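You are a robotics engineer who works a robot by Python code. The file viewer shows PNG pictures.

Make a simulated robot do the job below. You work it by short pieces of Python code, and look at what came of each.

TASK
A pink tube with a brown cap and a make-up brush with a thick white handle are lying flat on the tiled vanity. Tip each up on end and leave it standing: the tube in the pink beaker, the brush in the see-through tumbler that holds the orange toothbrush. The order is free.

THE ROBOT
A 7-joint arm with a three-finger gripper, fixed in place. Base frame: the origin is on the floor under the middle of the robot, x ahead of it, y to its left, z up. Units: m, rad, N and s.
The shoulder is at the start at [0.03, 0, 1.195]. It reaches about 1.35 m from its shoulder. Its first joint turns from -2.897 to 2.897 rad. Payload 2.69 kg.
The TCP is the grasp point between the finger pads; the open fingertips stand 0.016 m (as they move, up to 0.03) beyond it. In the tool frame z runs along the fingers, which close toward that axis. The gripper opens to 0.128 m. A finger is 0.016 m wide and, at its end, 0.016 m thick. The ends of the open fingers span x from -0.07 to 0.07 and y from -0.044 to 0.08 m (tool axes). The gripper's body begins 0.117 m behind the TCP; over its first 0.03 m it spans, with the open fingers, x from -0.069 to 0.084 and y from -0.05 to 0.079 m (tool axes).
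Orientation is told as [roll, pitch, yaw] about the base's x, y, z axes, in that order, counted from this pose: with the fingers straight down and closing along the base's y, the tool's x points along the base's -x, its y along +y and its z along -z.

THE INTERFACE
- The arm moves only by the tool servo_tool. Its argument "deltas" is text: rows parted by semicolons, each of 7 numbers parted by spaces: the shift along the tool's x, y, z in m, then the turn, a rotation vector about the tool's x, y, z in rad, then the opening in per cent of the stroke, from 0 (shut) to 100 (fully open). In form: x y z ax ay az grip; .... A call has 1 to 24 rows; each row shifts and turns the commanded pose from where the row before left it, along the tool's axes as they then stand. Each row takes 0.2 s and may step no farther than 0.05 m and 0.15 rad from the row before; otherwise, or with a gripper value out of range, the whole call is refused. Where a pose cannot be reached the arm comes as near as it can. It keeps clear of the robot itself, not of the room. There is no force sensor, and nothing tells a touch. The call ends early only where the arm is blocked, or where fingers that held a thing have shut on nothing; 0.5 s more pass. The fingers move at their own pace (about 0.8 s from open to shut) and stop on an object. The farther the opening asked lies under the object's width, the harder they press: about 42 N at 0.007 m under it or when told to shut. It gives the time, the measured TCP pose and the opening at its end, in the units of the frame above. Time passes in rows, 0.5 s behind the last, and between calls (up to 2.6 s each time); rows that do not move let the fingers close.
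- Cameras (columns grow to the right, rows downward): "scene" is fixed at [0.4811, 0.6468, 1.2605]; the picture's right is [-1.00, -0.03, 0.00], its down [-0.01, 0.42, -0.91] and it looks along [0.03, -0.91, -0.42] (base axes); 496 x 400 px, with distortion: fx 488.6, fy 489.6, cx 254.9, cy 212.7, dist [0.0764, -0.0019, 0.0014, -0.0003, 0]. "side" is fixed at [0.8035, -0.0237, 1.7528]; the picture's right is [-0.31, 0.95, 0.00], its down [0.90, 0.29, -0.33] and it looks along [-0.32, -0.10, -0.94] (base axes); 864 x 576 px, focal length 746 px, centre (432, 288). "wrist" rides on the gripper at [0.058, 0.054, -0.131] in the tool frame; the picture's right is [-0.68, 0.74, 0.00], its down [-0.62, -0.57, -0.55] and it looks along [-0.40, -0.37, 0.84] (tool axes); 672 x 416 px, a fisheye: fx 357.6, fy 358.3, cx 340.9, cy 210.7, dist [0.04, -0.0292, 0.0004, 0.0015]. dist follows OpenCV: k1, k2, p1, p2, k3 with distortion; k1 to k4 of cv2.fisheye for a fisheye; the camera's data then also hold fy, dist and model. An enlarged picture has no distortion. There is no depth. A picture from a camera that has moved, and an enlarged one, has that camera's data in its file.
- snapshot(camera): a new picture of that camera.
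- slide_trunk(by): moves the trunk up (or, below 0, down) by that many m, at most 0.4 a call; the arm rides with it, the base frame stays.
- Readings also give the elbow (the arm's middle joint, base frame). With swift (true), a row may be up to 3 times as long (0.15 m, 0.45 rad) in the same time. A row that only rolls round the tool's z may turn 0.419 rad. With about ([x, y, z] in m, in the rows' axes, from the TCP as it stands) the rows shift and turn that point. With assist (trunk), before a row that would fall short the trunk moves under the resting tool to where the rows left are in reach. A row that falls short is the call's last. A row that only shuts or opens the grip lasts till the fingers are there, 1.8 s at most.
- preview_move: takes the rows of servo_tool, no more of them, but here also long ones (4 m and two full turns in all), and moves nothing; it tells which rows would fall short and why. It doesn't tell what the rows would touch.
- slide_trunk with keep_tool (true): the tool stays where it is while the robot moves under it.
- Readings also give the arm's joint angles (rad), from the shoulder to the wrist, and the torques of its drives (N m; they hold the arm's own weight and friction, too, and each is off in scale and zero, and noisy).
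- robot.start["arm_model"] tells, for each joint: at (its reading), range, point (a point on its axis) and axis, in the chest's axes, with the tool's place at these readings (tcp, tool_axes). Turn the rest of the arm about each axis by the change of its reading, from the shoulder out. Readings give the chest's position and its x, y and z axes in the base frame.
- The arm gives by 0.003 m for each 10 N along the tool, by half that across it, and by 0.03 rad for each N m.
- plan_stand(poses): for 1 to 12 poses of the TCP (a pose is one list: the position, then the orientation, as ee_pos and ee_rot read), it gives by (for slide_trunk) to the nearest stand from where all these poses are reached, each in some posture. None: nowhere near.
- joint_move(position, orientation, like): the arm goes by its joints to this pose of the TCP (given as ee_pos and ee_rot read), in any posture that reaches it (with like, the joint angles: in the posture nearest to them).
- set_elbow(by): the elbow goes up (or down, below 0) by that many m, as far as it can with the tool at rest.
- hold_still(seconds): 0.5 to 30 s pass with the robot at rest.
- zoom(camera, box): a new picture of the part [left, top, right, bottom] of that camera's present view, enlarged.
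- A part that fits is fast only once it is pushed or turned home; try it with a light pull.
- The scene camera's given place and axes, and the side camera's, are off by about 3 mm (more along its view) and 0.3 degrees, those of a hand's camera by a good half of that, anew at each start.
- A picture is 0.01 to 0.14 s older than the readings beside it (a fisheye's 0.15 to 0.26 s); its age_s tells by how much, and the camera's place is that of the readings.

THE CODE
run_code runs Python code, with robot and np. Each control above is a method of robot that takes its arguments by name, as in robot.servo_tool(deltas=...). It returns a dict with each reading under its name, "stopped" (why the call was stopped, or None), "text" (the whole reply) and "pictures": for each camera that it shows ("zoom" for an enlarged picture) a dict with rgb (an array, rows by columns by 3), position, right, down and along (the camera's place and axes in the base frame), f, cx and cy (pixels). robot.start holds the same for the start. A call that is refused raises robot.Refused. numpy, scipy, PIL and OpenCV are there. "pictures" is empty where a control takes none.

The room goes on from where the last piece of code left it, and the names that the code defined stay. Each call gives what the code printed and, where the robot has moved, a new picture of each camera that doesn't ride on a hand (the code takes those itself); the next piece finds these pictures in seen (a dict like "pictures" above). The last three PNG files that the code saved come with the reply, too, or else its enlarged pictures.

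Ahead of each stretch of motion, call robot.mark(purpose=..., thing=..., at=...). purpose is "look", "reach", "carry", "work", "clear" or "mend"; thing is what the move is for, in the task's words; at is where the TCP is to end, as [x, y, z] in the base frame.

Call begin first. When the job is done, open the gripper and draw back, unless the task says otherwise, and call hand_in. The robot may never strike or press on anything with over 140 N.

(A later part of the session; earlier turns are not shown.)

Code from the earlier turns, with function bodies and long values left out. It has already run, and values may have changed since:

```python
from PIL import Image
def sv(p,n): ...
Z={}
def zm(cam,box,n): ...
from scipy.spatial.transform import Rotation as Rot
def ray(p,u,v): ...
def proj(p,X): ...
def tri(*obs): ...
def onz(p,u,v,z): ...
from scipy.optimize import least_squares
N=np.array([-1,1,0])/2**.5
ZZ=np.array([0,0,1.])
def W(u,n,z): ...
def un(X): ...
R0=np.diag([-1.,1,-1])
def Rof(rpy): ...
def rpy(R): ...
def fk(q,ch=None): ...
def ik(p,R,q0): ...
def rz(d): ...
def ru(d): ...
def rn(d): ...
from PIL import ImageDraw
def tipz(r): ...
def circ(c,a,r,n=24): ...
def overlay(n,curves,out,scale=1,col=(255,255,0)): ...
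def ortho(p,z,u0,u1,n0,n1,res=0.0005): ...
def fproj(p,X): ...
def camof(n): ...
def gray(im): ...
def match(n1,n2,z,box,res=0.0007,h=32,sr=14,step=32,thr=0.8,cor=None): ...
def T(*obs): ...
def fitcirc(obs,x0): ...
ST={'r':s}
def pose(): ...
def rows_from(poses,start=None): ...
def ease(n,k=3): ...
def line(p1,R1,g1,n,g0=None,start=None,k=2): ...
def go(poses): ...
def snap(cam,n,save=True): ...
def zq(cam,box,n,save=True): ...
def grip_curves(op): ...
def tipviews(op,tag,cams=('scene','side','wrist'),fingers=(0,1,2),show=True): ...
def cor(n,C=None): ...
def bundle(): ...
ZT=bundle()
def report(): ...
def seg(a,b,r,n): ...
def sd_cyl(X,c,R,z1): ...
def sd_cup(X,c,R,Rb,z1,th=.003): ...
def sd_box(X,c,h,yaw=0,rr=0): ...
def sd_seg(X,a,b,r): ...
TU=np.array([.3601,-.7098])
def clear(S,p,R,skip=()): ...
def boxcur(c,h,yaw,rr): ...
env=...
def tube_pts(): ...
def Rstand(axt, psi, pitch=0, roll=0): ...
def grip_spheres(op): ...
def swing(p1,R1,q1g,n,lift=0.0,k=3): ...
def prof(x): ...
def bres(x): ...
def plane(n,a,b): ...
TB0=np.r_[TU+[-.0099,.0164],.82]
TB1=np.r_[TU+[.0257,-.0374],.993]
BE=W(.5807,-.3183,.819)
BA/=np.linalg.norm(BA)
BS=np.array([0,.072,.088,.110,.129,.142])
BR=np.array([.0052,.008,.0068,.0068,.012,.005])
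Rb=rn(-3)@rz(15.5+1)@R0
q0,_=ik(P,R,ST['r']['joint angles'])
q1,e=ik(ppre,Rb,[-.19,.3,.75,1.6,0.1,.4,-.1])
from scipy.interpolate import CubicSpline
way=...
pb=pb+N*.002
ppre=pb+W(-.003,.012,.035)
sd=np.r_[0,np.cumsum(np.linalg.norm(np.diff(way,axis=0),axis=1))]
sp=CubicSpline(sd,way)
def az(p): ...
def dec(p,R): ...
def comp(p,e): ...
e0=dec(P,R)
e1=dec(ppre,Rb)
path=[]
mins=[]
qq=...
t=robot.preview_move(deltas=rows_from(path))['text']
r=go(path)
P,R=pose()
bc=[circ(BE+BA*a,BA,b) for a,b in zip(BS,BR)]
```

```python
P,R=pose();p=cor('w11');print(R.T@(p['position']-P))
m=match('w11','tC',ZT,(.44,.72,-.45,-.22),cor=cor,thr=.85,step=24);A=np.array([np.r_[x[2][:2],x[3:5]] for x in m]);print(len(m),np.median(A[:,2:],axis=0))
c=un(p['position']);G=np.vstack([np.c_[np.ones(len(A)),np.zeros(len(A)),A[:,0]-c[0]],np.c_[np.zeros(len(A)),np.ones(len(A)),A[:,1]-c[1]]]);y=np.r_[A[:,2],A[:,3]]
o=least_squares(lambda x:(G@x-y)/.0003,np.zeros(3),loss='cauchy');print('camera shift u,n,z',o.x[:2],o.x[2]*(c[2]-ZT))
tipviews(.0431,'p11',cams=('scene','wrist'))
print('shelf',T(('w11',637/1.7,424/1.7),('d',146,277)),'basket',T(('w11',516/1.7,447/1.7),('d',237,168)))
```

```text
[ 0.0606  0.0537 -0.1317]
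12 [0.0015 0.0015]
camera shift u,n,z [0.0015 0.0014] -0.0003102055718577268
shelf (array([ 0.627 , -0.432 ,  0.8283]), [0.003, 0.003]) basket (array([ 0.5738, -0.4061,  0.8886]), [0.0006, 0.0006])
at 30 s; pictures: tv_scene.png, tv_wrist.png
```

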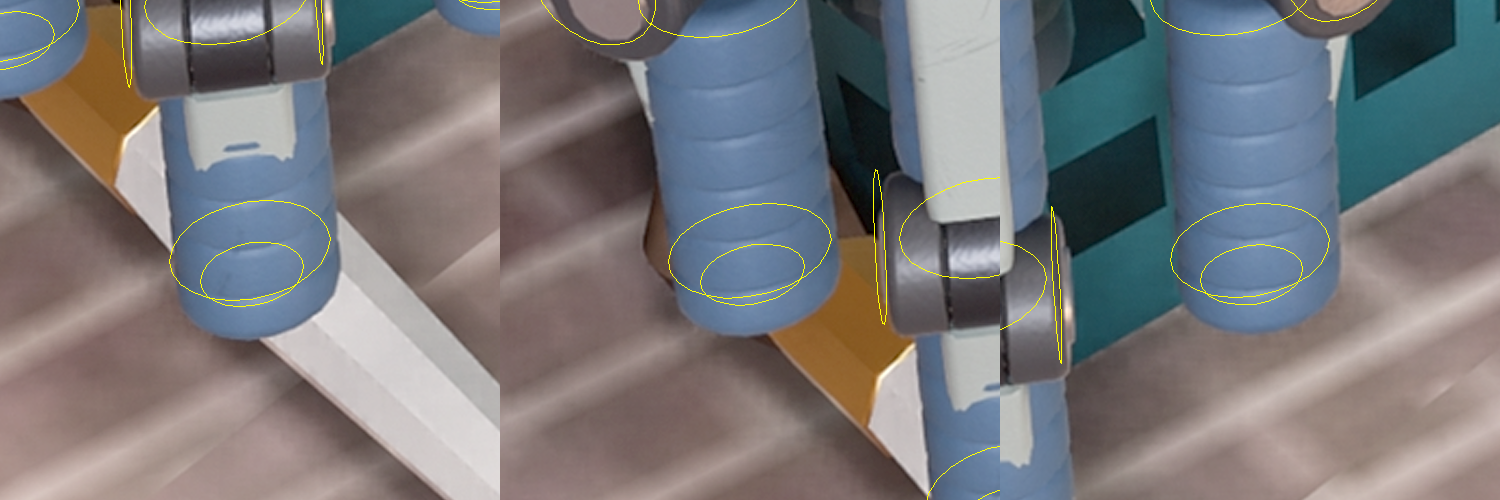

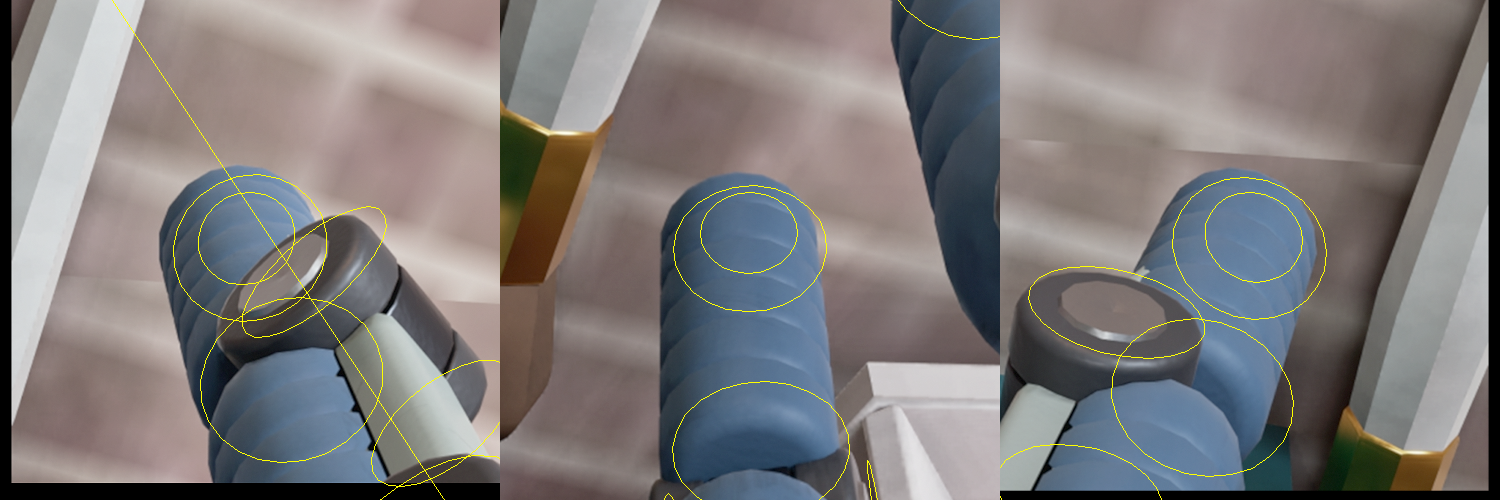

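```python
pb2=pb+W(0,-.001,.0002)
robot.mark(purpose='reach',thing='make-up brush with a thick white handle',at=pb2.tolist())
r=go(line(pb2,Rb,.038,5,g0=.044)+[(pb2,Rb,g) for g in(.030,.017,.017)])
Pg,Rgr=pose()
snap('wrist','w12',False);zq('wrist',[230,30,450,300],'w12z');zq('scene',[60,300,160,395],'s12')
```

```text
time: 32.9
ee_pos: [0.6887, 0.1381, 0.8446]
ee_rot: [0.026, -0.04, 0.285]
opening: 0.0247
joint angles: [-0.195, 0.452, 0.565, 1.623, 0.065, 0.463, -0.148]
joint torques: [-0.74, -37.51, -19.09, -10.25, 0.0, 0.42, -0.22]
elbow: [0.4013, 0.072, 1.5502]
joints allow a turn about the tool's z of: [3.142, -2.793]
trunk travel left (down, up): [-0.142, 0.208]
chest position: [-0.0012, 0.0, 1.1941]
chest axes: [[1.0, 0.0003, -0.0001], [-0.0003, 1.0, -0.0001], [0.0001, 0.0001, 1.0]]
un [ 0.5846 -0.3893  0.8446] err [-0.0004 -0.0011  0.0002] [-0.0007  0.006  -0.0024]
at 33 s; pictures: scene, side, w12z.png, s12.png
```

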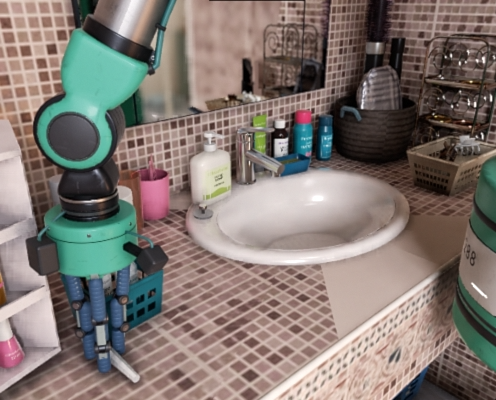

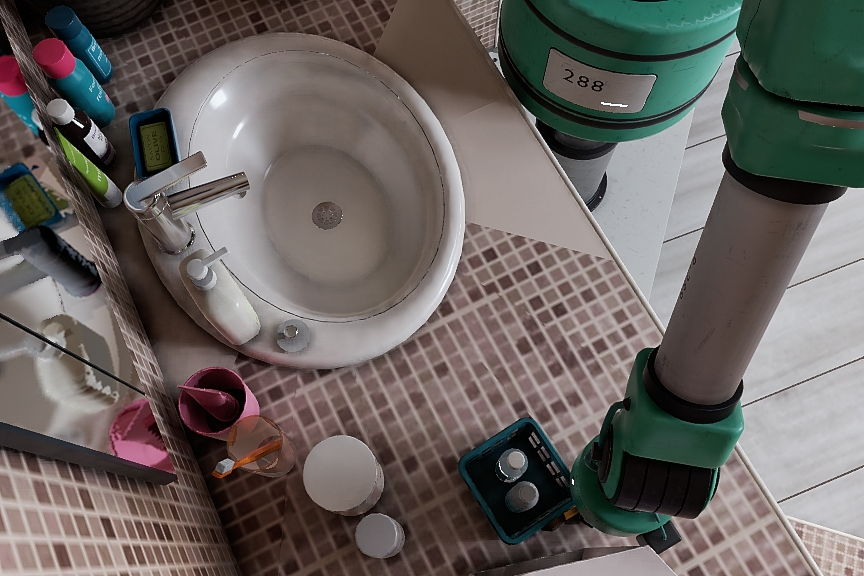

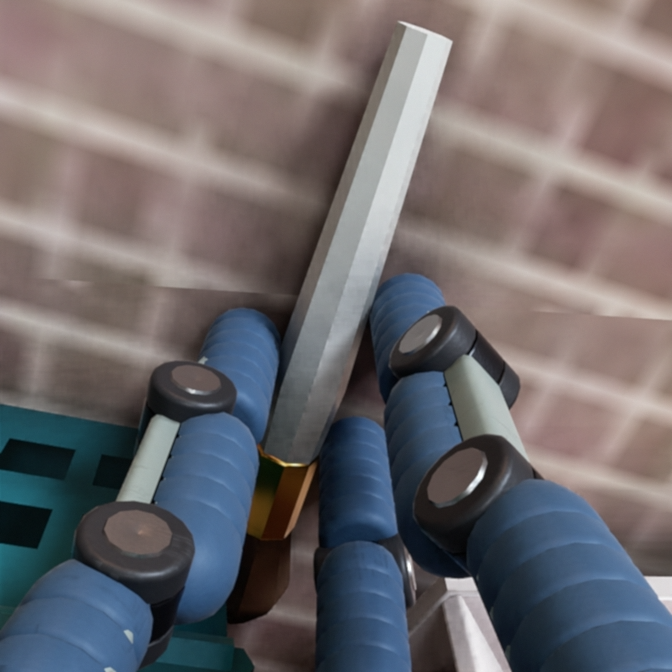

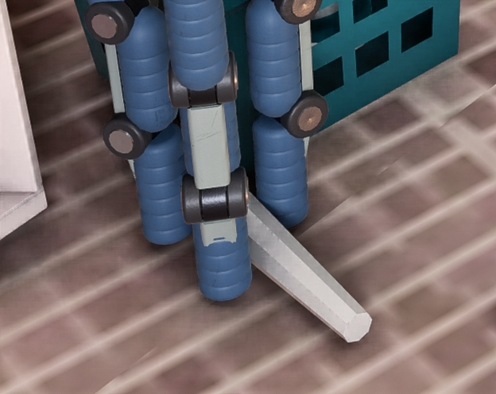

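```python
robot.mark(purpose='carry',thing='make-up brush with a thick white handle',at=W(.367,-.68,.963).tolist())
P,R=pose()
r=go([(P+W(*d),R,.017) for d in[(.0005,.003,.004),(.001,.014,.009),(.001,.032,.014),(.001,.052,.02),(0,.068,.026),(-.003,.076,.03)]])
snap('wrist','w13',False);zq('wrist',[230,30,450,300],'w13z');zq('scene',[80,290,200,400],'s13')
```

```text
time: 34.4
ee_pos: [0.6317, 0.1903, 0.8703]
ee_rot: [0.023, -0.042, 0.288]
opening: 0.0247
joint angles: [-0.295, 0.353, 0.583, 1.724, 0.058, 0.442, -0.044]
joint torques: [-0.75, -36.36, -20.49, -11.71, -0.19, 0.26, -0.19]
elbow: [0.36, 0.0996, 1.5841]
joints allow a turn about the tool's z of: [2.967, -2.967]
trunk travel left (down, up): [-0.142, 0.208]
chest position: [-0.0012, 0.0001, 1.1942]
chest axes: [[1.0, 0.0003, -0.0001], [-0.0003, 1.0, -0.0001], [0.0001, 0.0001, 1.0]]
un [ 0.5812 -0.3121  0.8703] err [-0.0004  0.0012 -0.0043] [-0.0023 -0.0028  0.0029]
at 34 s; pictures: scene, side, w13z.png, s13.png
```

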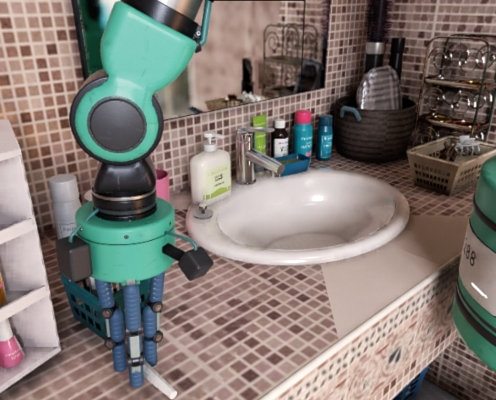

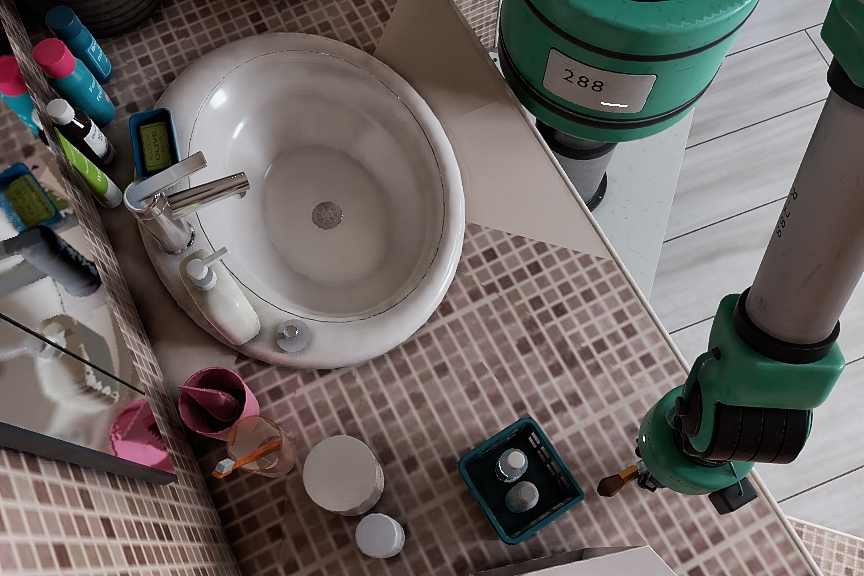

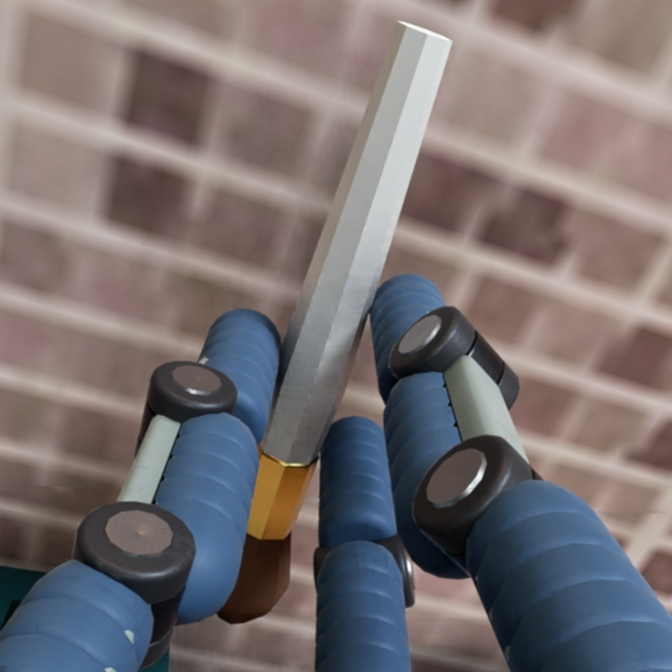

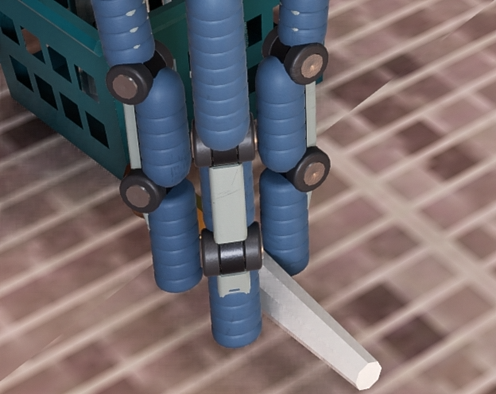

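```python
P,R=pose()
def wtool(n,P,R):
    p=cor(n);p['position']=P+R@np.array([.0587,.0546,-.1322]);return p
e=tri((cor('s13'),369,375),(wtool('w13z',P,R),425,31));print(un(e[0]),e[1],R.T@(e[0]-P))
e2=tri((cor('s12'),358,327),(wtool('w12z',Pg,Rgr),425,31));print(un(e2[0]),e2[1],Rgr.T@(e2[0]-Pg))
print('model',Rgr.T@(BE-Pg),Rgr.T@(BE+BA*.11-Pg))
def tool_at(n,u,v,z):
    o,d=ray(wtool(n,P,R),u,v);o=R.T@(o-P);d=R.T@d;return o+d*(z-o[2])/d[2]
zq('side',[570,440,714,536],'t13',False)
be=tool_at('w13z',425,31,.0235);bf=tool_at('w13z',267,527,.0208);print(be,bf,np.linalg.norm(be-bf))
bax=(bf-be)/np.linalg.norm(bf-be)
BCt=[circ(be+bax*a,bax,b) for a,b in zip(BS,BR)]
overlay(cor('t13'),[c@R.T+P for c in BCt],'o1.png');overlay(cor('s13'),[c@R.T+P for c in BCt+grip_curves(.0247)],'o2.png',2)
ss=np.linspace(.003,.137,24);BSp=np.c_[be+np.outer(ss,bax),np.interp(ss,BS,BR)]
GS=grip_spheres(.040)
lat=np.array([.834,.552]);alo=np.array([.552,-.834])
for psi in(10,18,25,32):
  for pitch,roll in((0,0),(4,-3)):
    for zend in(.891,.895):
        Rq=Rstand(-bax,psi,pitch,roll);pq=W(*(TU+lat*.0145+alo*-.002),zend)-Rq@be
        print(psi,pitch,zend,un(pq),{k:round(v,4) for k,v in clear(GS,pq,Rq).items() if v<.025},{k:round(v,4) for k,v in clear(BSp,pq,Rq).items() if v<.012},{k:round(v,4) for k,v in clear(BSp,pq-ZZ*.07,Rq).items() if v<.012})
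```

```text
[ 0.5756 -0.2444  0.8468] [0.0004, 0.0004] [0.0382 0.0563 0.0232]
[ 0.5791 -0.3223  0.8196] [0.0008, 0.0008] [0.038  0.0555 0.025 ]
model [0.0385 0.0598 0.0256] [-0.0151 -0.0362  0.0214]
[0.0378 0.0562 0.0235] [-0.0182 -0.0375  0.0208] 0.10915740204698625
10 0 0.891 [ 0.3709 -0.678   0.9592] {'tumbler': -0.002, 'cotton': 0.0005, 'tb': 0.0193, 'sink': 0.0242} {'tumbler': 0.0067, 'tb': 0.0055} {'tumbler': 0.0045, 'tb': 0.0007}
10 0 0.895 [ 0.3709 -0.678   0.9632] {'tumbler': 0.002, 'cotton': 0.0007, 'tb': 0.0201} {'tumbler': 0.0069, 'tb': 0.0064} {'tumbler': 0.0046, 'tb': 0.0008}
10 4 0.891 [ 0.3681 -0.6834  0.9606] {'tumbler': -0.0013, 'cotton': 0.0035, 'tb': 0.0146} {'tumbler': 0.0074, 'tb': 0.0053} {'tumbler': 0.0056, 'tb': -0.004}
10 4 0.895 [ 0.3681 -0.6834  0.9646] {'tumbler': 0.0027, 'cotton': 0.0052, 'tb': 0.0158} {'tumbler': 0.0075, 'tb': 0.0061} {'tumbler': 0.0057, 'tb': -0.0035}
18 0 0.891 [ 0.3678 -0.6783  0.9592] {'tumbler': -0.002, 'cotton': 0.0041, 'tb': 0.021, 'sink': 0.0177} {'tumbler': 0.0067, 'tb': 0.0055} {'tumbler': 0.0045, 'tb': 0.0007}
18 0 0.895 [ 0.3678 -0.6783  0.9632] {'tumbler': 0.002, 'cotton': 0.0042, 'tb': 0.0218, 'sink': 0.0217} {'tumbler': 0.0069, 'tb': 0.0064} {'tumbler': 0.0046, 'tb': 0.0008}
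18 4 0.891 [ 0.3658 -0.6839  0.9606] {'tumbler': -0.0013, 'cotton': 0.0066, 'tb': 0.0161} {'tumbler': 0.0074, 'tb': 0.0053} {'tumbler': 0.0055, 'tb': -0.0038}
18 4 0.895 [ 0.3658 -0.6839  0.9646] {'tumbler': 0.0027, 'cotton': 0.0078, 'tb': 0.0173} {'tumbler': 0.0075, 'tb': 0.0061} {'tumbler': 0.0057, 'tb': -0.0033}
25 0 0.891 [ 0.3652 -0.6788  0.9592] {'tumbler': -0.0019, 'cotton': 0.008, 'tb': 0.0212, 'sink': 0.0177} {'tumbler': 0.0067, 'tb': 0.0055} {'tumbler': 0.0045, 'tb': 0.0007}
25 0 0.895 [ 0.3652 -0.6788  0.9632] {'tumbler': 0.002, 'cotton': 0.008, 'tb': 0.0202, 'sink': 0.0217} {'tumbler': 0.0069, 'tb': 0.0064} {'tumbler': 0.0046, 'tb': 0.0008}
25 4 0.891 [ 0.3639 -0.6847  0.9606] {'tumbler': -0.0013, 'cotton': 0.0101, 'tb': 0.0176} {'tumbler': 0.0074, 'tb': 0.0053} {'tumbler': 0.0055, 'tb': -0.0035}
25 4 0.895 [ 0.3639 -0.6847  0.9646] {'tumbler': 0.0027, 'cotton': 0.0109, 'tb': 0.018} {'tumbler': 0.0075, 'tb': 0.0061} {'tumbler': 0.0056, 'tb': -0.0031}
32 0 0.891 [ 0.3626 -0.6797  0.9592] {'tumbler': -0.0019, 'cotton': 0.0119, 'tb': 0.0186, 'sink': 0.0177} {'tumbler': 0.0067, 'tb': 0.0055} {'tumbler': 0.0045, 'tb': 0.0007}
32 0 0.895 [ 0.3626 -0.6797  0.9632] {'tumbler': 0.0021, 'cotton': 0.012, 'tb': 0.0175, 'sink': 0.0217} {'tumbler': 0.0069, 'tb': 0.0064} {'tumbler': 0.0046, 'tb': 0.0008}
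32 4 0.891 [ 0.3621 -0.6857  0.9606] {'tumbler': -0.0013, 'cotton': 0.0136, 'tb': 0.0158} {'tumbler': 0.0073, 'tb': 0.0053} {'tumbler': 0.0055, 'tb': -0.0032}
32 4 0.895 [ 0.3621 -0.6857  0.9646] {'tumbler': 0.0027, 'cotton': 0.0142, 'tb': 0.0148} {'tumbler': 0.0074, 'tb': 0.0061} {'tumbler': 0.0056, 'tb': -0.0027}
at 34 s; pictures: o1.png, o2.png
```

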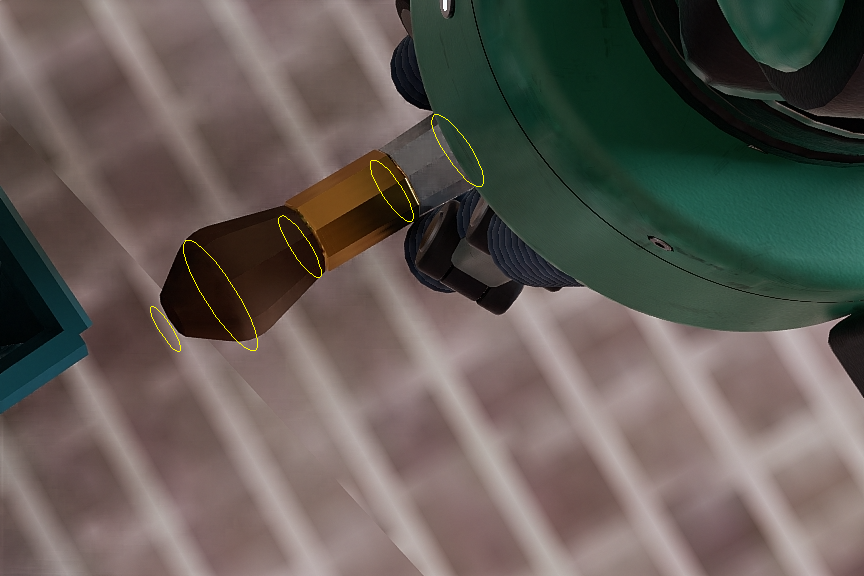

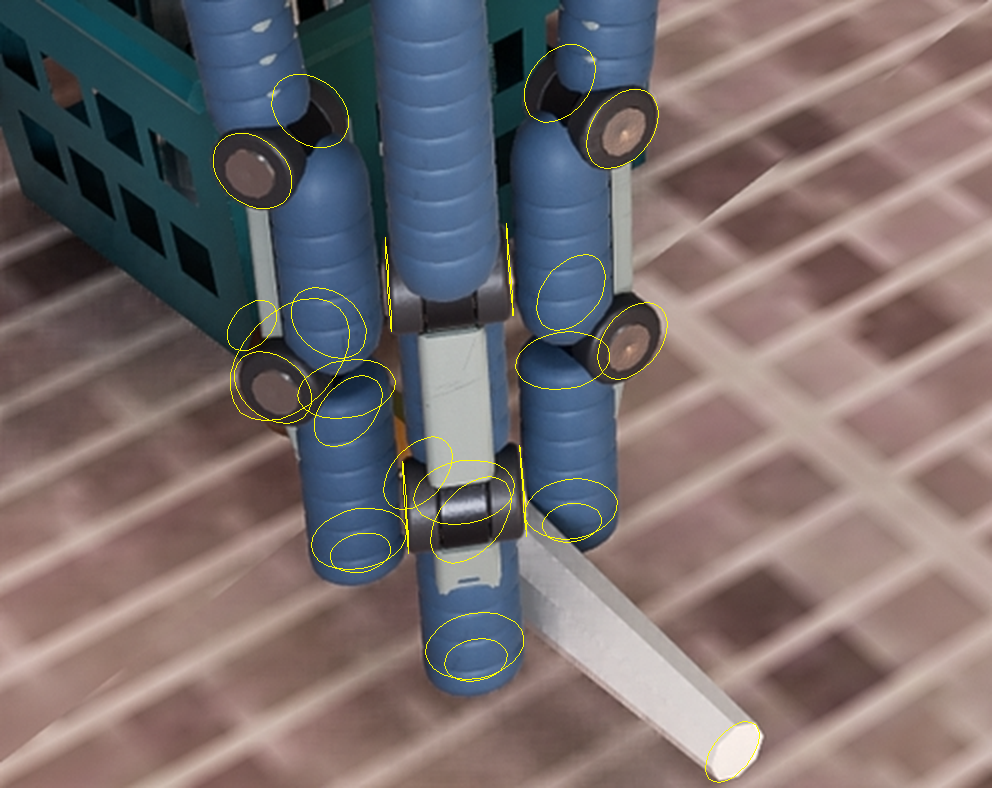

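```python
Rq=Rstand(-bax,28,0,0);pq=W(*(TU+lat*.016+alo*-.001),.8965)-Rq@be;pp=pq+ZZ*.047
P,R=pose();e0=dec(P,R);e1=dec(pp,Rq);print(e0,e1,un(pq))
way=np.array([P,W(.56,-.318,.915),W(.495,-.375,.98),W(.41,-.50,1.025),W(.37,-.62,1.028),pp])
sd=np.r_[0,np.cumsum(np.linalg.norm(np.diff(way,axis=0),axis=1))];sp=CubicSpline(sd,way)
path=[]
for f in ease(20,3):
    h=np.clip(f/.96,0,1);h=0.8*h+0.2*(h*h*(3-2*h));p=sp(f*sd[-1])
    e=e0+(e1-e0)*h;e[1]=e0[1]*np.clip(1-h/.12,0,1)+e1[1]*np.clip((h-.6)/.4,0,1)
    path.append((p,comp(p,e),.017))
qq=ST['r']['joint angles'];mins=[];G0=grip_spheres(.0247)
for p,R_,g in path:
    qq,_=ik(p,R_,qq);a=clear(G0,p,R_);b=clear(BSp,p,R_);ka=min(a,key=a.get);kb=min(b,key=b.get);mins+=[a[ka],b[kb]];print(un(p),qq[4:],ka,round(a[ka],3),kb,round(b[kb],3))
t=robot.preview_move(deltas=rows_from(path))['text'];print(t)
if t.startswith('every row') and min(mins)>.012:
    robot.mark(purpose='carry',thing='make-up brush with a thick white handle',at=pq.tolist())
    r=go(path)
    P,R=pose();envt=env[-2:]+[np.array([W(*TB0),W(*TB1)])];cs=[c@R.T+P for c in BCt+grip_curves(.0247)]+envt
    snap('wrist','w14',False);zq('scene',[80,90,190,200],'s14',False);zq('side',[180,390,324,500],'t14',False)
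    overlay(cor('s14'),cs,'o1.png',2);overlay(cor('t14'),cs,'o2.png',1.3);overlay(wtool('w14',P,R),cs[:6]+envt,'o3.png',1.7)
```

```text
[-0.0424  0.0223 -0.0176] [-1.5461  0.0056  1.0329] [ 0.3659 -0.6792  0.9647]
[ 0.5787 -0.3118  0.8777] [ 0.0502  0.4237 -0.0502] basket 0.066 basket 0.02
[ 0.5729 -0.3126  0.8916] [ 0.0426  0.3867 -0.0687] basket 0.066 basket 0.018
[ 0.5627 -0.3166  0.9107] [ 0.0264  0.3263 -0.0933] basket 0.066 basket 0.016
[ 0.5468 -0.3266  0.933 ] [ 0.0005  0.2374 -0.1248] basket 0.061 basket 0.029
[ 0.5291 -0.341   0.9521] [ 0.0007  0.1395 -0.188 ] basket 0.063 bottles 0.037
[ 0.5105 -0.3586  0.9683] [ 0.0017  0.0332 -0.2547] basket 0.064 bottles 0.039
[ 0.4919 -0.3784  0.9822] [-0.0009 -0.0809 -0.3201] bottles 0.062 bottles 0.053
[ 0.474  -0.3996  0.994 ] [-0.0002 -0.202  -0.3902] bottles 0.062 bottles 0.064
[ 0.4569 -0.4219  1.004 ] [-0.0001 -0.3294 -0.4607] bottles 0.069 bottles 0.067
[ 0.4409 -0.4454  1.0122] [ 0.     -0.4616 -0.5316] bottles 0.073 basket 0.066
[ 0.4259 -0.4701  1.0189] [ 0.0001 -0.5964 -0.6022] bottles 0.083 bottles 0.067
[ 0.412  -0.4959  1.0243] [-0.0019 -0.7307 -0.6709] bottles 0.098 bottles 0.077
[ 0.3995 -0.5228  1.0284] [-0.0036 -0.8613 -0.7386] cotton 0.091 cotton 0.089
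[ 0.3885 -0.5506  1.0309] [-0.0051 -0.9854 -0.8047] cotton 0.081 cotton 0.062
[ 0.3793 -0.5791  1.0315] [-0.0064 -1.1009 -0.8686] cotton 0.073 cotton 0.04
[ 0.3723 -0.6078  1.0296] [-0.0075 -1.2061 -0.9296] cotton 0.07 cotton 0.029
[ 0.3676 -0.6366  1.0249] [-0.0084 -1.2996 -0.9871] cotton 0.065 cotton 0.027
[ 0.3659 -0.658   1.0193] [-0.0091 -1.3615 -1.0274] tb 0.048 tumbler 0.02
[ 0.3657 -0.6721  1.0144] [-0.0091 -1.3586 -1.031 ] tb 0.035 tumbler 0.017
[ 0.3659 -0.6792  1.0117] [-0.009  -1.3539 -1.0309] tb 0.028 tumbler 0.016
every row is in reach
time: 38.9
ee_pos: [0.7378, -0.2224, 1.0128]
ee_rot: [-1.542, -0.544, 1.261]
opening: 0.0243
joint angles: [0.311, 0.15, 1.108, 1.682, -0.016, -1.346, -1.023]
joint torques: [-1.53, -31.09, -19.48, -8.97, -0.19, -1.69, -0.15]
elbow: [0.3327, -0.0964, 1.5092]
joints allow a turn about the tool's z of: [4.014, -1.92]
trunk travel left (down, up): [-0.142, 0.208]
chest position: [-0.0014, 0.0, 1.1942]
chest axes: [[1.0, 0.0003, 0.0], [-0.0003, 1.0, 0.0], [0.0, 0.0, 1.0]]
un [ 0.3644 -0.679   1.0128] err [-0.0014  0.0002  0.0011] [ 0.0058 -0.0019  0.0017]
at 39 s; pictures: scene, side, o1.png, o2.png, o3.png
```

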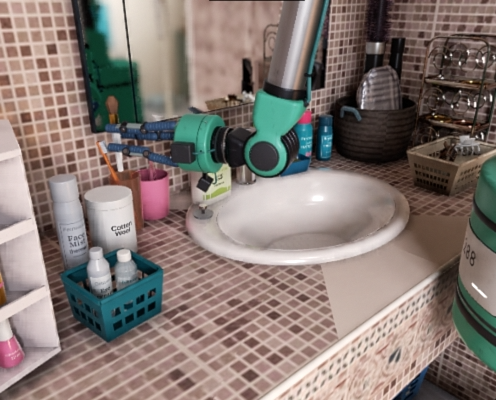

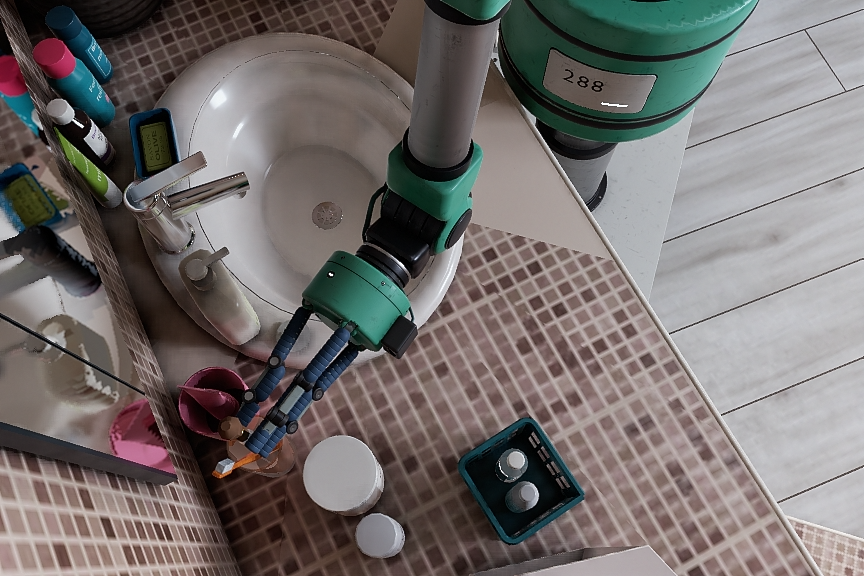

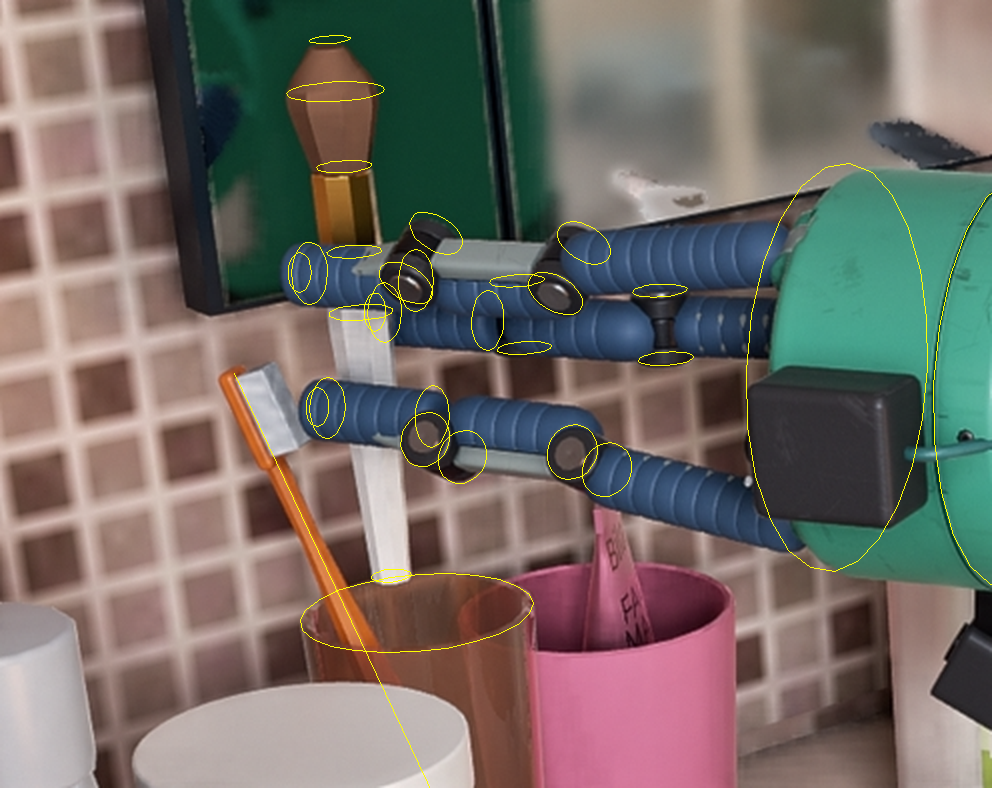

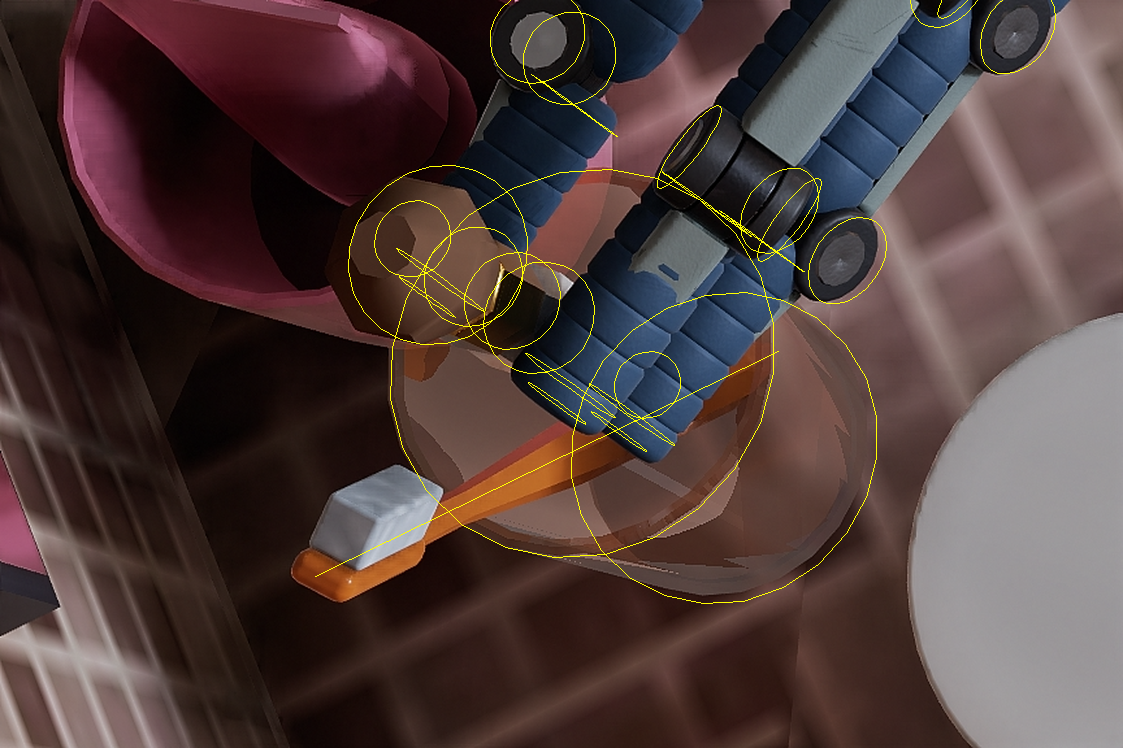

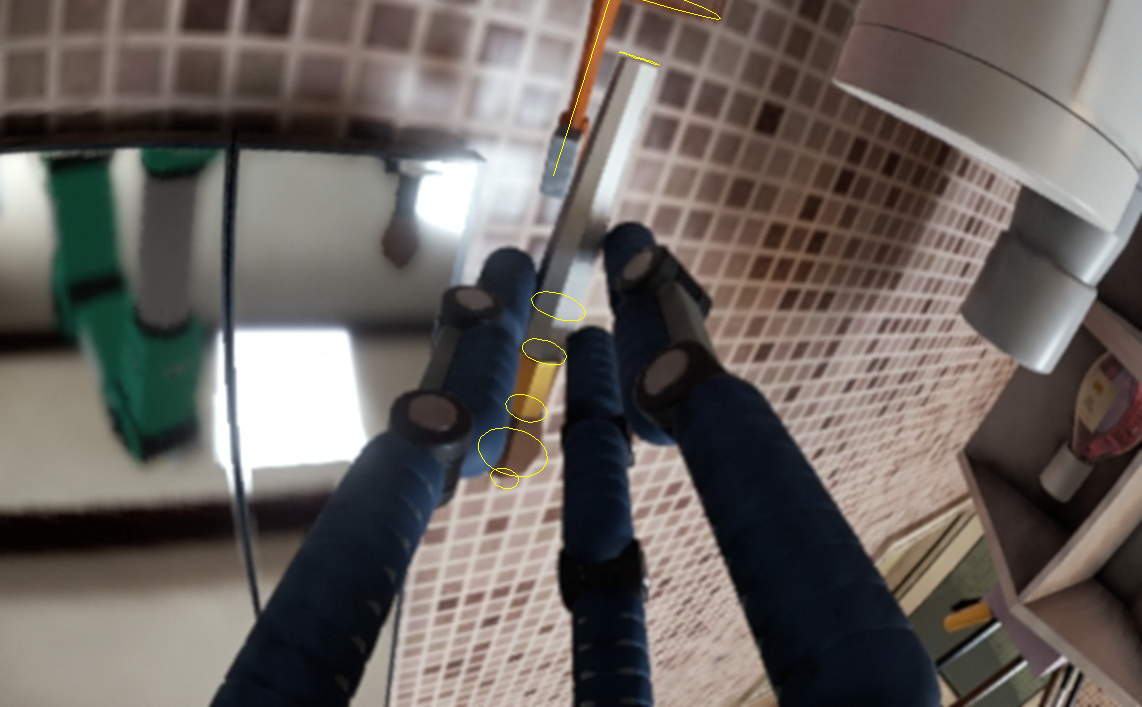

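```python
Rq=Rstand(-bax,28,-.7,0);pq=W(*(TU+lat*.016+alo*-.0015),.897)-Rq@be
robot.mark(purpose='carry',thing='make-up brush with a thick white handle',at=pq.tolist())
r=go(line(pq,Rq,.017,6))
P,R=pose();print({k:round(v,4) for k,v in clear(grip_spheres(.04),P,R).items() if v<.03});x=un(P+R@be)[:2]-TU;print(x@lat,x@alo)
cs=[c@R.T+P for c in BCt]+envt
snap('wrist','w15',False);zq('scene',[80,105,230,225],'s15',False);zq('side',[180,390,324,500],'t15',False)
overlay(cor('s15'),cs,'o1.png',2);overlay(cor('t15'),cs,'o2.png',1.3);overlay(wtool('w15',P,R),cs,'o3.png',1.7)
```

```text
time: 40.7
ee_pos: [0.7381, -0.2206, 0.9674]
ee_rot: [-1.551, -0.537, 1.267]
opening: 0.0243
joint angles: [0.307, 0.297, 1.061, 1.67, -0.012, -1.44, -1.031]
joint torques: [-0.69, -31.84, -17.54, -7.41, -0.31, -1.87, -0.07]
elbow: [0.3752, -0.108, 1.4725]
joints allow a turn about the tool's z of: [4.014, -1.92]
trunk travel left (down, up): [-0.142, 0.208]
chest position: [-0.0014, 0.0, 1.1942]
chest axes: [[1.0, 0.0003, 0.0], [-0.0003, 1.0, 0.0], [0.0, 0.0, 1.0]]
un [ 0.3659 -0.6779  0.9674] err [0.0007 0.0001 0.0025] [0.0004 0.0046 0.0031]
{'tumbler': 0.0068, 'cotton': 0.0087, 'tb': 0.0178, 'sink': 0.0249}
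0.016705672168828324 -0.0014752414763716968
at 41 s; pictures: scene, side, o1.png, o2.png, o3.png
```

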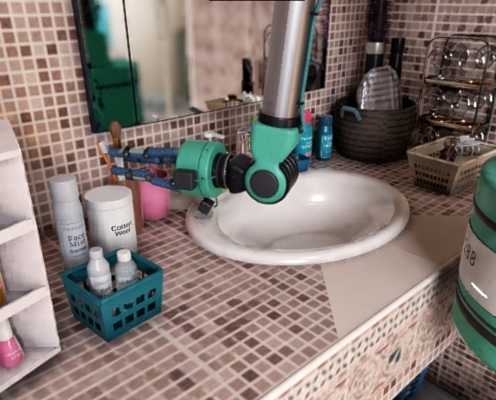

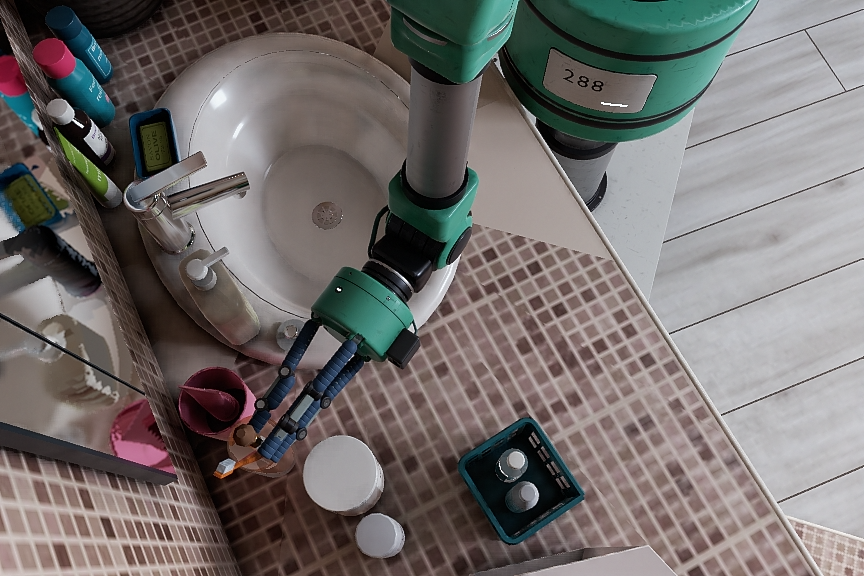

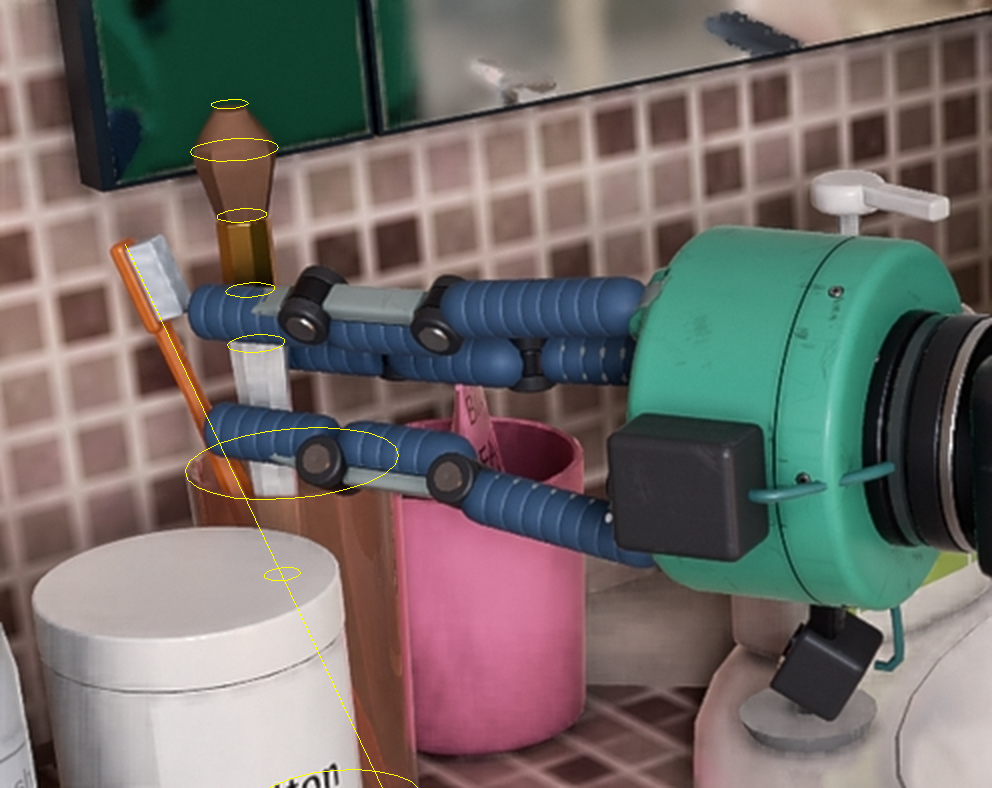

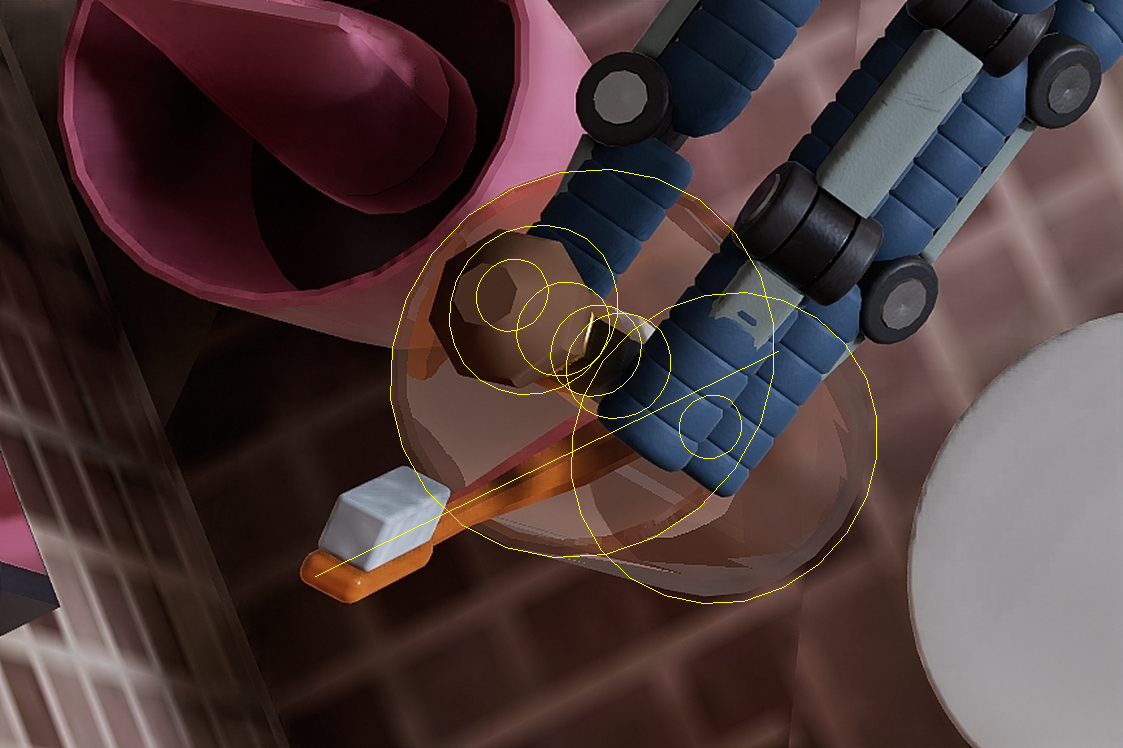

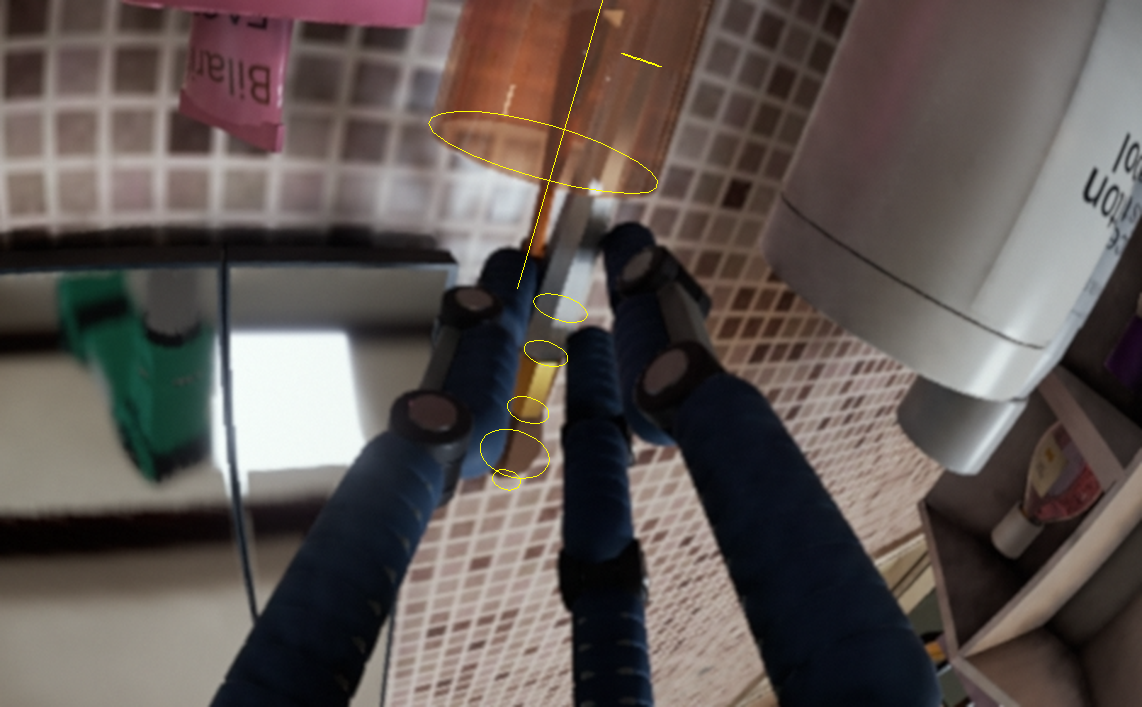

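```python
ims=[ortho(cor(n),.985,.355,.415,-.77,-.71,.0002) for n in('b','t8','t10','t11','t14','t15')]
im=Image.fromarray(np.vstack([np.hstack(ims[:3]),np.hstack(ims[3:])]));d=ImageDraw.Draw(im)
for i in range(3):
    for j in range(2): d.line([(300*i+155,300*j),(300*i+155,300*j+300)],fill=(0,255,0));d.line([(300*i,300*j+190),(300*i+300,300*j+190)],fill=(0,255,0))
im.resize((1350,900)).save('tb.png')
zq('wrist',[240,0,440,200],'w15z',False);Image.fromarray((255*(Z['w15z']['rgb']/255.)**.7).astype(np.uint8)).save('w15z.png')
```

```text
at 41 s; pictures: tb.png, w15z.png
```

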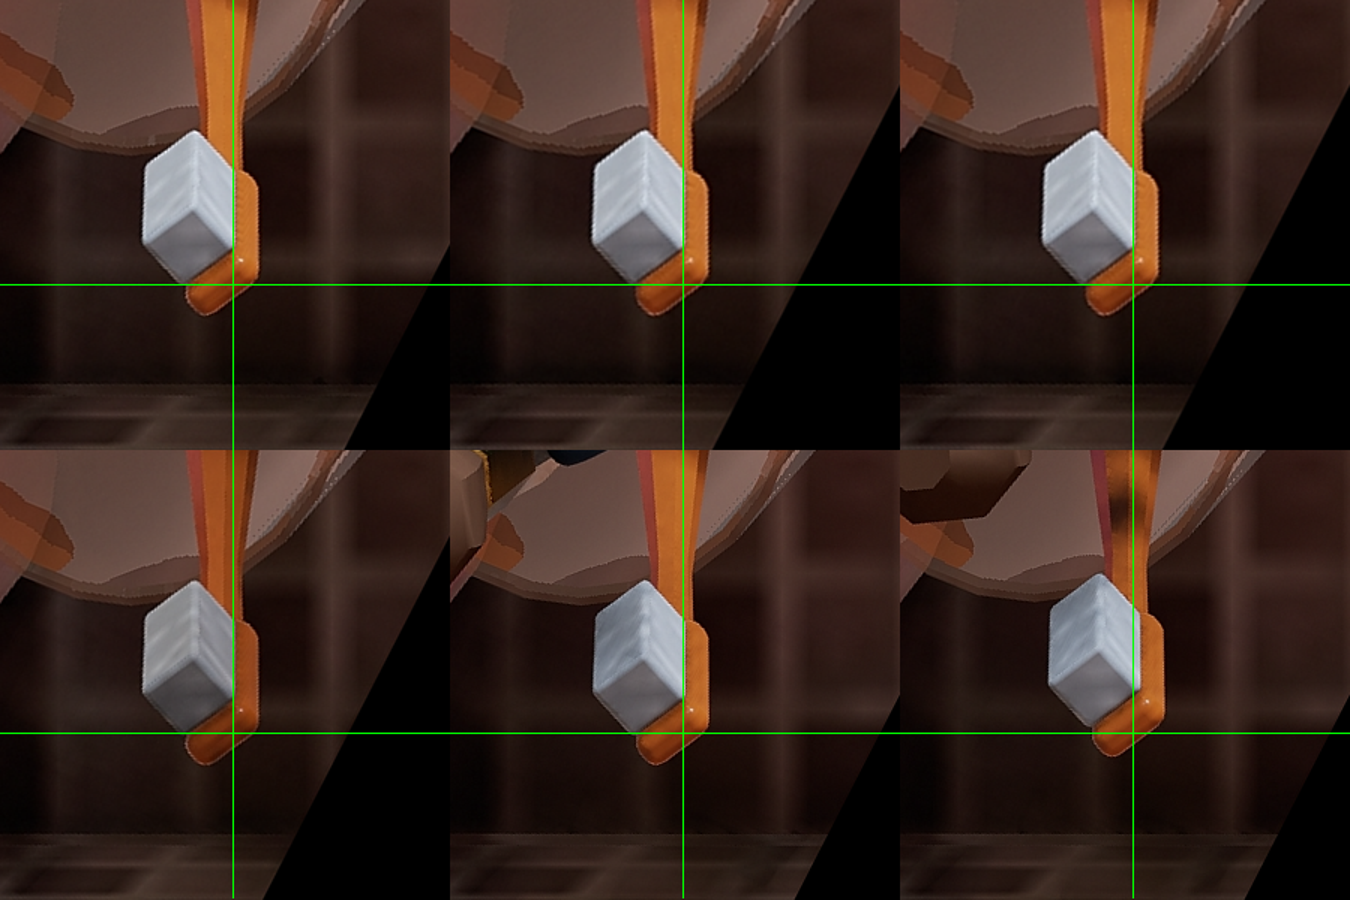

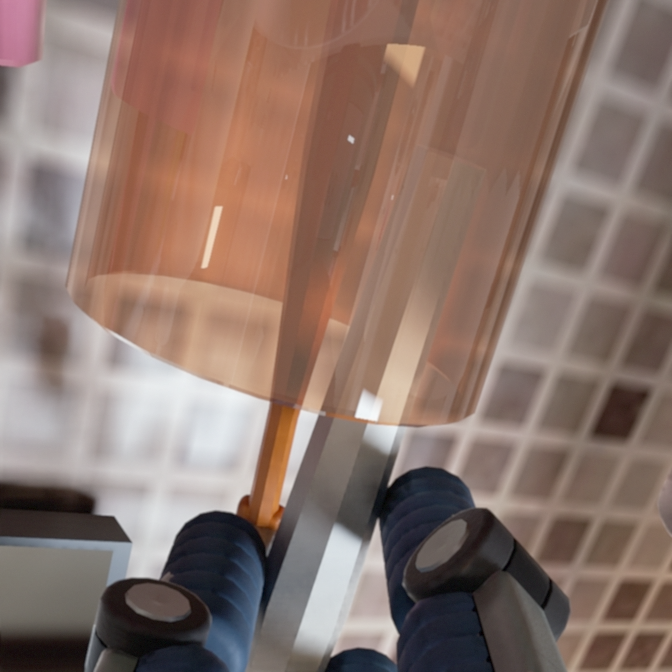

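```python
P,R=pose();p2=P+W(*(lat*-.0025),-.002)
robot.mark(purpose='clear',thing='make-up brush with a thick white handle',at=p2.tolist())
r=go([(p2,R,.017),(p2,R,.017)]+[(p2,R,g) for g in(.0245,.0277,.0309,.0341,.0373,.0405)])
P,R=pose()
snap('wrist','w16');zq('scene',[80,115,190,215],'s16');zq('side',[180,390,324,500],'t16')
```

```text
time: 42.7
ee_pos: [0.7384, -0.2233, 0.9661]
ee_rot: [-1.559, -0.537, 1.271]
opening: 0.0402
joint angles: [0.312, 0.304, 1.065, 1.663, -0.017, -1.45, -1.033]
joint torques: [-1.11, -32.79, -18.42, -7.27, -0.19, -1.62, -0.17]
elbow: [0.3718, -0.1089, 1.467]
joints allow a turn about the tool's z of: [4.014, -1.92]
trunk travel left (down, up): [-0.142, 0.208]
chest position: [-0.0014, 0.0, 1.1942]
chest axes: [[1.0, 0.0003, 0.0], [-0.0003, 1.0, 0.0], [0.0, 0.0, 1.0]]
un [ 0.3642 -0.68    0.9661] err [ 0.0004 -0.0007  0.0007] [-0.002  -0.0066 -0.0001]
at 43 s; pictures: scene, side, w16.png, s16.png, t16.png
```

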